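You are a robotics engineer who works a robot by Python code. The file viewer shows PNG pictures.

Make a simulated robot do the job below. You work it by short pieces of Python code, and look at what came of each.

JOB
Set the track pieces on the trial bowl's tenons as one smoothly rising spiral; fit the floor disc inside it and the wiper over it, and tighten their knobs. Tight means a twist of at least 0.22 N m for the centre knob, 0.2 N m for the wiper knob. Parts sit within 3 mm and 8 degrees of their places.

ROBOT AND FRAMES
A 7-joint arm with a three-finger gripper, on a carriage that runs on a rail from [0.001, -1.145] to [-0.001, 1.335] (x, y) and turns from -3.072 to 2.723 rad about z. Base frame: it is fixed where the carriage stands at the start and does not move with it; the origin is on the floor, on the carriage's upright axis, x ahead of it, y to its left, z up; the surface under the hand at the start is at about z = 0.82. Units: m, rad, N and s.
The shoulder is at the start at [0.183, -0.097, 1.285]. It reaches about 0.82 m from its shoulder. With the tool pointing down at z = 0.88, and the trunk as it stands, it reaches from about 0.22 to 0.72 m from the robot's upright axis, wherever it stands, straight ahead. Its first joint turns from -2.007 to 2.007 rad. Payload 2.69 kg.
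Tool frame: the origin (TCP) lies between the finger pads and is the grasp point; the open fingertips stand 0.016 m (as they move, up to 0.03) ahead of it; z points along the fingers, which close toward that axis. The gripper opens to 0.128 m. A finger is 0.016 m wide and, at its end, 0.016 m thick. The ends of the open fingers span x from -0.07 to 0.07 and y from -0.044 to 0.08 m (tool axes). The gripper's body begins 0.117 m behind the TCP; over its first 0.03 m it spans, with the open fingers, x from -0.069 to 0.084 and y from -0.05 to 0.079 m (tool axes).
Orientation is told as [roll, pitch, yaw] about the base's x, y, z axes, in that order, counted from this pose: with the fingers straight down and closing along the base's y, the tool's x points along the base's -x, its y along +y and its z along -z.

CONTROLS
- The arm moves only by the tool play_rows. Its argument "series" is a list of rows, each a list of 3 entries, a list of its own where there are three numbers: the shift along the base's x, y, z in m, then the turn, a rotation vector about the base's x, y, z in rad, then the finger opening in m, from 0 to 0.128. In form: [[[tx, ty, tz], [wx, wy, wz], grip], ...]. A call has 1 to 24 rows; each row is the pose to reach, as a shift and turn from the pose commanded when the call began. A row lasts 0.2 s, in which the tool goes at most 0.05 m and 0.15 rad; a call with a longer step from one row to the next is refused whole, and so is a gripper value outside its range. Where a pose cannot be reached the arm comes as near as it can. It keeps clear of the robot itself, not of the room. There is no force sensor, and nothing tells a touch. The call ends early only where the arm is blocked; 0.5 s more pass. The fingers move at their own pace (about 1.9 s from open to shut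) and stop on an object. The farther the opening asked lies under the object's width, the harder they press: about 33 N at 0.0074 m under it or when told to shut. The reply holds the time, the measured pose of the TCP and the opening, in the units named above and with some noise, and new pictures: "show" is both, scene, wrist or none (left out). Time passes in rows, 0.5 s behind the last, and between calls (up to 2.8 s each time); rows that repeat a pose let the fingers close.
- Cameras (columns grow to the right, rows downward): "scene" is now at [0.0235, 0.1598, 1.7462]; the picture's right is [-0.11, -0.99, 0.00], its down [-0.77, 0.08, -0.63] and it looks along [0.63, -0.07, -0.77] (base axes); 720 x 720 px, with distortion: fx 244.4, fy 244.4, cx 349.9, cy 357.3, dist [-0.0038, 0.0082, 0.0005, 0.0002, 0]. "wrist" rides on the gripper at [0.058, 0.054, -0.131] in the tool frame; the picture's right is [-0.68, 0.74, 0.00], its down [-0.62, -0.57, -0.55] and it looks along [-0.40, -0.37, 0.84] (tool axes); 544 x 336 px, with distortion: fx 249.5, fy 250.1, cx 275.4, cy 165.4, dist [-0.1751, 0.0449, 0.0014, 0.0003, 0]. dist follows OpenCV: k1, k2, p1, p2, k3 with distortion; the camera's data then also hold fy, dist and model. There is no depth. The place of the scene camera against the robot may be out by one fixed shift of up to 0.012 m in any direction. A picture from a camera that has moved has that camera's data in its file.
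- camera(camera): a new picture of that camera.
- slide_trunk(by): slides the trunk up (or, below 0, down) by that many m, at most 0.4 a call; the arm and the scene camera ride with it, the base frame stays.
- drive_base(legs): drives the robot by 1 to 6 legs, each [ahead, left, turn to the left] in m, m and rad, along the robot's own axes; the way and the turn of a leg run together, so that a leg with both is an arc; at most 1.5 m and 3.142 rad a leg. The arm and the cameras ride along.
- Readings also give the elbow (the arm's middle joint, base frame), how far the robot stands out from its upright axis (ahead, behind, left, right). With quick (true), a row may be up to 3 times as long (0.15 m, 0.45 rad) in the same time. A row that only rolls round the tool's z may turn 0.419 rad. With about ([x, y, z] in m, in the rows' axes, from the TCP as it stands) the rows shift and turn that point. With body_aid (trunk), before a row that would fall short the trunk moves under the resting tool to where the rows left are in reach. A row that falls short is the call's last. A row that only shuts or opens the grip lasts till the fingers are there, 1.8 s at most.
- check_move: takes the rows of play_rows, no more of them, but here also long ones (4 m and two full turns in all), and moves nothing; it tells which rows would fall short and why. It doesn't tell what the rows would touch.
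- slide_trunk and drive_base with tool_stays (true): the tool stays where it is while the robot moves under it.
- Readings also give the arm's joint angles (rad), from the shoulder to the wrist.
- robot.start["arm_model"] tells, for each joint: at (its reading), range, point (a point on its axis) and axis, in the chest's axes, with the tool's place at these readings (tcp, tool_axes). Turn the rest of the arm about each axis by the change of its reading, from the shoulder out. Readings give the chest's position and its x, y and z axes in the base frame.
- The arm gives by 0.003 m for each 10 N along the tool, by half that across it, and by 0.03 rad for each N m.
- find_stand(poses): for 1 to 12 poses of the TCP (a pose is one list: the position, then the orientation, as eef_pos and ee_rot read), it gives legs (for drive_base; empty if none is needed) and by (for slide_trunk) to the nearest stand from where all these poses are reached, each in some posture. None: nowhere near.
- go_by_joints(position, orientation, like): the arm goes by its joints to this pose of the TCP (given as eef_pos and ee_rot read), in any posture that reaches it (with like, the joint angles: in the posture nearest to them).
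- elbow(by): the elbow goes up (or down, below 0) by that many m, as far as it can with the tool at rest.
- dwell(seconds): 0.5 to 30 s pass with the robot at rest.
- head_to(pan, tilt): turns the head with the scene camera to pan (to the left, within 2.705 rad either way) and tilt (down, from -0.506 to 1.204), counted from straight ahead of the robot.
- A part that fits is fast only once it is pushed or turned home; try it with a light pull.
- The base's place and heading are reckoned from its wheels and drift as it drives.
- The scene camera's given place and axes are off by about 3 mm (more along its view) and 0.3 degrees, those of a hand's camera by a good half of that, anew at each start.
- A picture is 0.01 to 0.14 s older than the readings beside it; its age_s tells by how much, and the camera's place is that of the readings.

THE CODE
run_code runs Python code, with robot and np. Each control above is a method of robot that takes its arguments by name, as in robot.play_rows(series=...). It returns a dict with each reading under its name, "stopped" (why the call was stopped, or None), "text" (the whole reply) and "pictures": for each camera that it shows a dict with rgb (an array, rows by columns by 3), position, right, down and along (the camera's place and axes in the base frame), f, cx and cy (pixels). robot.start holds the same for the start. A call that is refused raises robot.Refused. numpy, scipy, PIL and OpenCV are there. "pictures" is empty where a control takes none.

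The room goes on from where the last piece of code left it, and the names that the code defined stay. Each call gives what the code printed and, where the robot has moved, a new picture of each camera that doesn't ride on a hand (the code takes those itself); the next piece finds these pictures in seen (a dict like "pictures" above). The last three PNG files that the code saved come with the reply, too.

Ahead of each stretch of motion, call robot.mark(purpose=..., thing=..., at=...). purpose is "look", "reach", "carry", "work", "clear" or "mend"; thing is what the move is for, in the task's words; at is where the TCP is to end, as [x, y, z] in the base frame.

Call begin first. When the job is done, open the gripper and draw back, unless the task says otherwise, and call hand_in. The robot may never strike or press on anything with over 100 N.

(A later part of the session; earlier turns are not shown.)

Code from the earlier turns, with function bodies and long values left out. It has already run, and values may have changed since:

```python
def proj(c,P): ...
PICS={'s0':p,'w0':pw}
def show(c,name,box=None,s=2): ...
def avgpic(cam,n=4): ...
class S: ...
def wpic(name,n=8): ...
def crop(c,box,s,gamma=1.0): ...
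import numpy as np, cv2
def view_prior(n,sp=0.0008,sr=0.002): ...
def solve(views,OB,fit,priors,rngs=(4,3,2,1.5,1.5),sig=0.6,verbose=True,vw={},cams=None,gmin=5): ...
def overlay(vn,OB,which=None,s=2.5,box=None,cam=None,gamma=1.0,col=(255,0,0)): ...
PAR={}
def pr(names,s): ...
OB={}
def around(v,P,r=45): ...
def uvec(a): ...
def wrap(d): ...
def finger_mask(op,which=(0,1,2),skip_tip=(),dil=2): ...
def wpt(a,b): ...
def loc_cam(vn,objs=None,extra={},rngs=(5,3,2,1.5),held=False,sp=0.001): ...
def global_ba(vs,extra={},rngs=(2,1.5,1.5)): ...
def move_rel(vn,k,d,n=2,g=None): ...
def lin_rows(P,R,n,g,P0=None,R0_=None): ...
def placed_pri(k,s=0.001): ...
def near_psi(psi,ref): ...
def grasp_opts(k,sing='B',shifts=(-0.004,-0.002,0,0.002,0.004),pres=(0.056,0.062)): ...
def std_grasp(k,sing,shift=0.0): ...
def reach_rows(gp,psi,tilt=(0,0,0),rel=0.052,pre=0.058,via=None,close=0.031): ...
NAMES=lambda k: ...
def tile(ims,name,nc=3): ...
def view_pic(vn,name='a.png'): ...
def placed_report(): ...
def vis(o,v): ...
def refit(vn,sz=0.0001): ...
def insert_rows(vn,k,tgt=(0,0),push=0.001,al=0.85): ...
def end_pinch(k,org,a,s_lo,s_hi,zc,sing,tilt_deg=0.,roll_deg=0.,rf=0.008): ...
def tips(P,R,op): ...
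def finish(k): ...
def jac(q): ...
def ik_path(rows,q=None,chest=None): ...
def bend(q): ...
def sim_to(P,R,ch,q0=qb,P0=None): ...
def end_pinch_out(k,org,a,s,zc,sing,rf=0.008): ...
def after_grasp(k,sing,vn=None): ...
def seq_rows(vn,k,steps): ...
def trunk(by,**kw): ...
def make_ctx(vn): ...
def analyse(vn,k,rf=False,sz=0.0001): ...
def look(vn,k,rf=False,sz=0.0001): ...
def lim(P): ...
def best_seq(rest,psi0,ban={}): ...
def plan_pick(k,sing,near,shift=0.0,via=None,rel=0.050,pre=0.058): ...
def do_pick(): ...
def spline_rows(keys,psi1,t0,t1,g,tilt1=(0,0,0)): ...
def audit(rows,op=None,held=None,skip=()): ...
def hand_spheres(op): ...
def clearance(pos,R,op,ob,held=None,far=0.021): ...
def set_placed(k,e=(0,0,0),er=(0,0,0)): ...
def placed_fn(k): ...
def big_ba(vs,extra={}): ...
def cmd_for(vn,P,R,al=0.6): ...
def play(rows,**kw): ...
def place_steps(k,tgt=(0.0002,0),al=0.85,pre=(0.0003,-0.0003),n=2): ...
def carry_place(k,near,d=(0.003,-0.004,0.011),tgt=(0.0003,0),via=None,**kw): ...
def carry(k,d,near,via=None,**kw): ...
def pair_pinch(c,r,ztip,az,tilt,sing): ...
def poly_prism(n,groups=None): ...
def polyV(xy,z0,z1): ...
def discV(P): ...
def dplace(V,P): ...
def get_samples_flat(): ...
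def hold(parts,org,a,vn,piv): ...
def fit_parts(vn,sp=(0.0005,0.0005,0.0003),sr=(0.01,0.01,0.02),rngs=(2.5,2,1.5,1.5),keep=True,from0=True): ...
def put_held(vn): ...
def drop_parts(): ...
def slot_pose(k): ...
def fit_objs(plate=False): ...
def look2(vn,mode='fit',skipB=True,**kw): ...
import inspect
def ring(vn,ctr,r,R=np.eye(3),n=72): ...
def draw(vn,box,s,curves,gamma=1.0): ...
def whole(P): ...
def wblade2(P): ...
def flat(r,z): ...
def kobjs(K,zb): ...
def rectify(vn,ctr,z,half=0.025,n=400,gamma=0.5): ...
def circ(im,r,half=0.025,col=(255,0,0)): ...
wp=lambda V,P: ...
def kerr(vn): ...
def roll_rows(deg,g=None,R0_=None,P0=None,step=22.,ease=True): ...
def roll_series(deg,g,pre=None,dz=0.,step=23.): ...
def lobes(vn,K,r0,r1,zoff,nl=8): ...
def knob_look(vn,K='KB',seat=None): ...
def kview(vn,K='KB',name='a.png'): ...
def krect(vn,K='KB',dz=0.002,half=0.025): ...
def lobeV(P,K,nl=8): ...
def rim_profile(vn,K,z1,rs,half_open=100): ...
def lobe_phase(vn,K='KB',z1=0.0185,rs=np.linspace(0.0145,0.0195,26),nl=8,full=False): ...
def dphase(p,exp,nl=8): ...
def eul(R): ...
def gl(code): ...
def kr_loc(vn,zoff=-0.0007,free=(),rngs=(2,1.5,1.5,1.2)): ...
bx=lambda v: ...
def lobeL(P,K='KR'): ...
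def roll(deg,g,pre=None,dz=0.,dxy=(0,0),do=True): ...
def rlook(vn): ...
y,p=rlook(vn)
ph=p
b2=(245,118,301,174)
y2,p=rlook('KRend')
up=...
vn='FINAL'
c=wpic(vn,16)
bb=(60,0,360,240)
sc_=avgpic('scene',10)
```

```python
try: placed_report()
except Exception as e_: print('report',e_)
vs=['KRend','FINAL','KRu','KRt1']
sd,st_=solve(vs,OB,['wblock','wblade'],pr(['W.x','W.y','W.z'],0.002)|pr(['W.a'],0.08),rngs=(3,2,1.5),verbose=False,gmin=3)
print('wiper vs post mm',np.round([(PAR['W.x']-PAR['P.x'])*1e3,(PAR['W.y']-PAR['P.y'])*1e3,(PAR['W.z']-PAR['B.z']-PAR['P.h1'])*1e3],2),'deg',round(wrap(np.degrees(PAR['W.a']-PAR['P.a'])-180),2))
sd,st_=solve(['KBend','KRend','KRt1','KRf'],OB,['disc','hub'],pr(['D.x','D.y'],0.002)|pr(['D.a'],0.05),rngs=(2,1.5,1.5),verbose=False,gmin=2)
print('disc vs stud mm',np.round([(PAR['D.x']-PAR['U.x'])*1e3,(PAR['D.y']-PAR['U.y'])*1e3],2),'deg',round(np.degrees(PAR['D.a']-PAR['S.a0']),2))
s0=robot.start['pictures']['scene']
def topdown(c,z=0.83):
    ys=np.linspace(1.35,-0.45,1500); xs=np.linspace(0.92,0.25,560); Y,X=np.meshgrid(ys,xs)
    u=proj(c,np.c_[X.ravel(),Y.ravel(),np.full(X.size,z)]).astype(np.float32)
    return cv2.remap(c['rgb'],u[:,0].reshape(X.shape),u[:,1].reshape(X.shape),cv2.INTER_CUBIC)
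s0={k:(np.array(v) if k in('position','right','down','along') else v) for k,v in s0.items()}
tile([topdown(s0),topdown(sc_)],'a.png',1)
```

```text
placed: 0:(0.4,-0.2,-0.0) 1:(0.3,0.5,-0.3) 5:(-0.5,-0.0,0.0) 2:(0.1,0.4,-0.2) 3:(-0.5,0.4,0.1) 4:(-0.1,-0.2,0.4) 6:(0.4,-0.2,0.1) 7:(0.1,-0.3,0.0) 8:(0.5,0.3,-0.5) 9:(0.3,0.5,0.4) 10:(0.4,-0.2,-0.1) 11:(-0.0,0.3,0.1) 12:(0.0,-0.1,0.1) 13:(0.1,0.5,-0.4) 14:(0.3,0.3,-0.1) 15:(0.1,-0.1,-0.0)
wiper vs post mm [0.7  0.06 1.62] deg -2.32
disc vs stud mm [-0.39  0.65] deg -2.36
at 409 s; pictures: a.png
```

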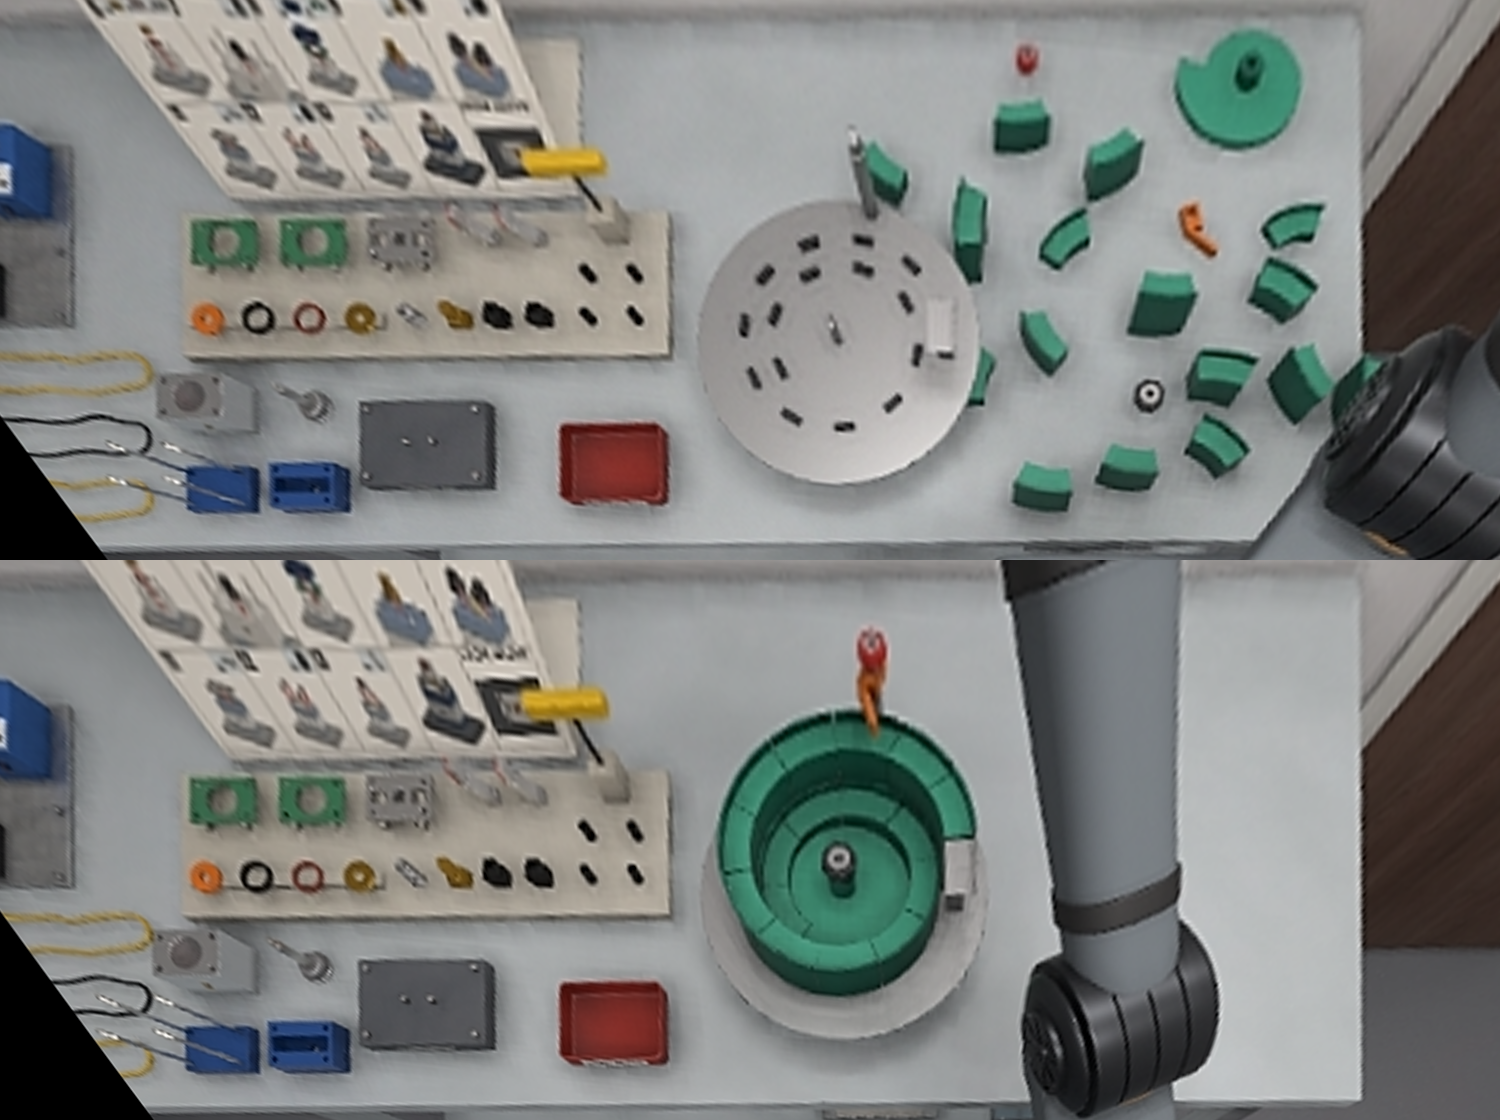

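```python
for vs in (['KRend','KRt1','KRs5_2','KRs5_1','KRs5_0','KRr5','KRs4_1'],['KRend','KRs5_1','KRs5_0','KBt2','KBend']):
    PAR['W.x'],PAR['W.y'],PAR['W.z'],PAR['W.a']=PAR['P.x'],PAR['P.y'],PAR['B.z']+PAR['P.h1'],PAR['P.a']+np.pi-0.01
    sd,st_=solve(vs,OB,['wblock','wblade'],pr(['W.x','W.y','W.z'],0.002)|pr(['W.a'],0.08),rngs=(3,2,1.5),verbose=False,gmin=3)
    print('wiper vs post mm',np.round([(PAR['W.x']-PAR['P.x'])*1e3,(PAR['W.y']-PAR['P.y'])*1e3,(PAR['W.z']-PAR['B.z']-PAR['P.h1'])*1e3],2),'deg',round(wrap(np.degrees(PAR['W.a']-PAR['P.a'])-180),2),'sd',np.round([sd[k]*1e3 for k in('W.x','W.y','W.z')],2))
Wc=np.array([PAR['W.x']-0.018,PAR['W.y'],PAR['W.z']+0.012]); WW={k:OB[k] for k in('wblock','wblade','post','KR')}
ims=[overlay(v,WW,s=5,box=around(v,Wc,50),gamma=0.8) for v in('KRend','KRs5_1','KBend')]
Dc=np.array([PAR['D.x'],PAR['D.y'],PAR['B.z']+0.012])+0.067*uvec(PAR['S.a0'])
PAR['D.a']=PAR['S.a0']; 
ims+=[crop(PICS[v],around(v,Dc,50),5,0.8) for v in('cd12','KBend','KRend')]
tile(ims,'a.png',3)
```

```text
wiper vs post mm [ 0.31 -0.31 -0.6 ] deg -0.77 sd [0.06 0.05 0.11]
wiper vs post mm [ 0.11 -0.39 -0.62] deg -0.72 sd [0.08 0.06 0.11]
at 409 s; pictures: a.png
```

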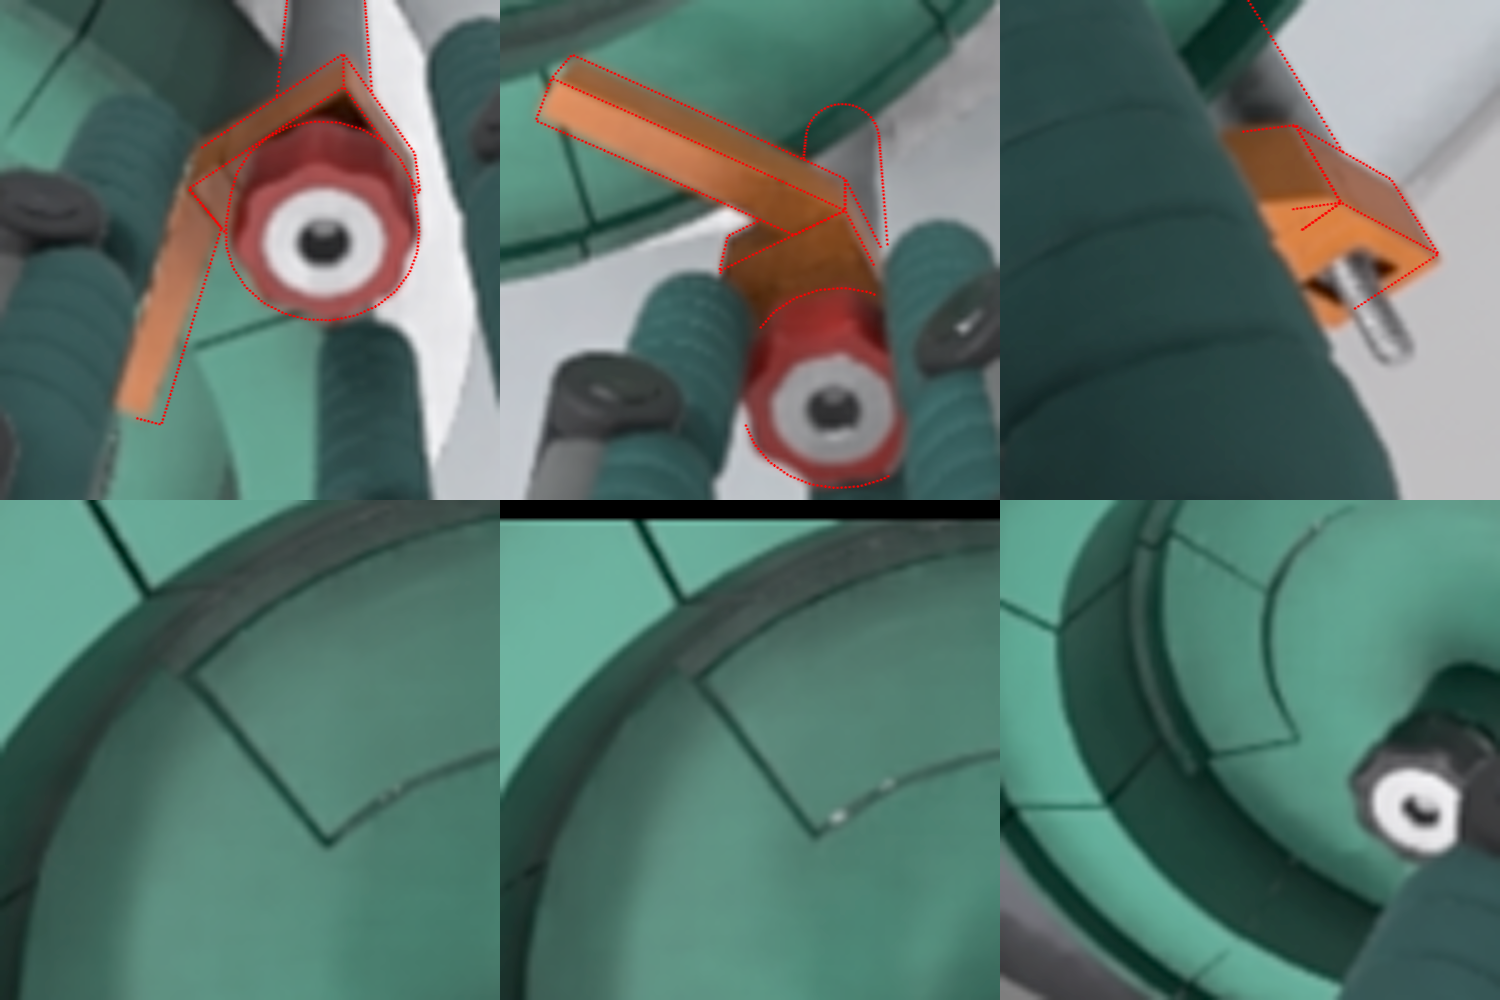

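Request:
hand_in()

```text
Handed in.
```

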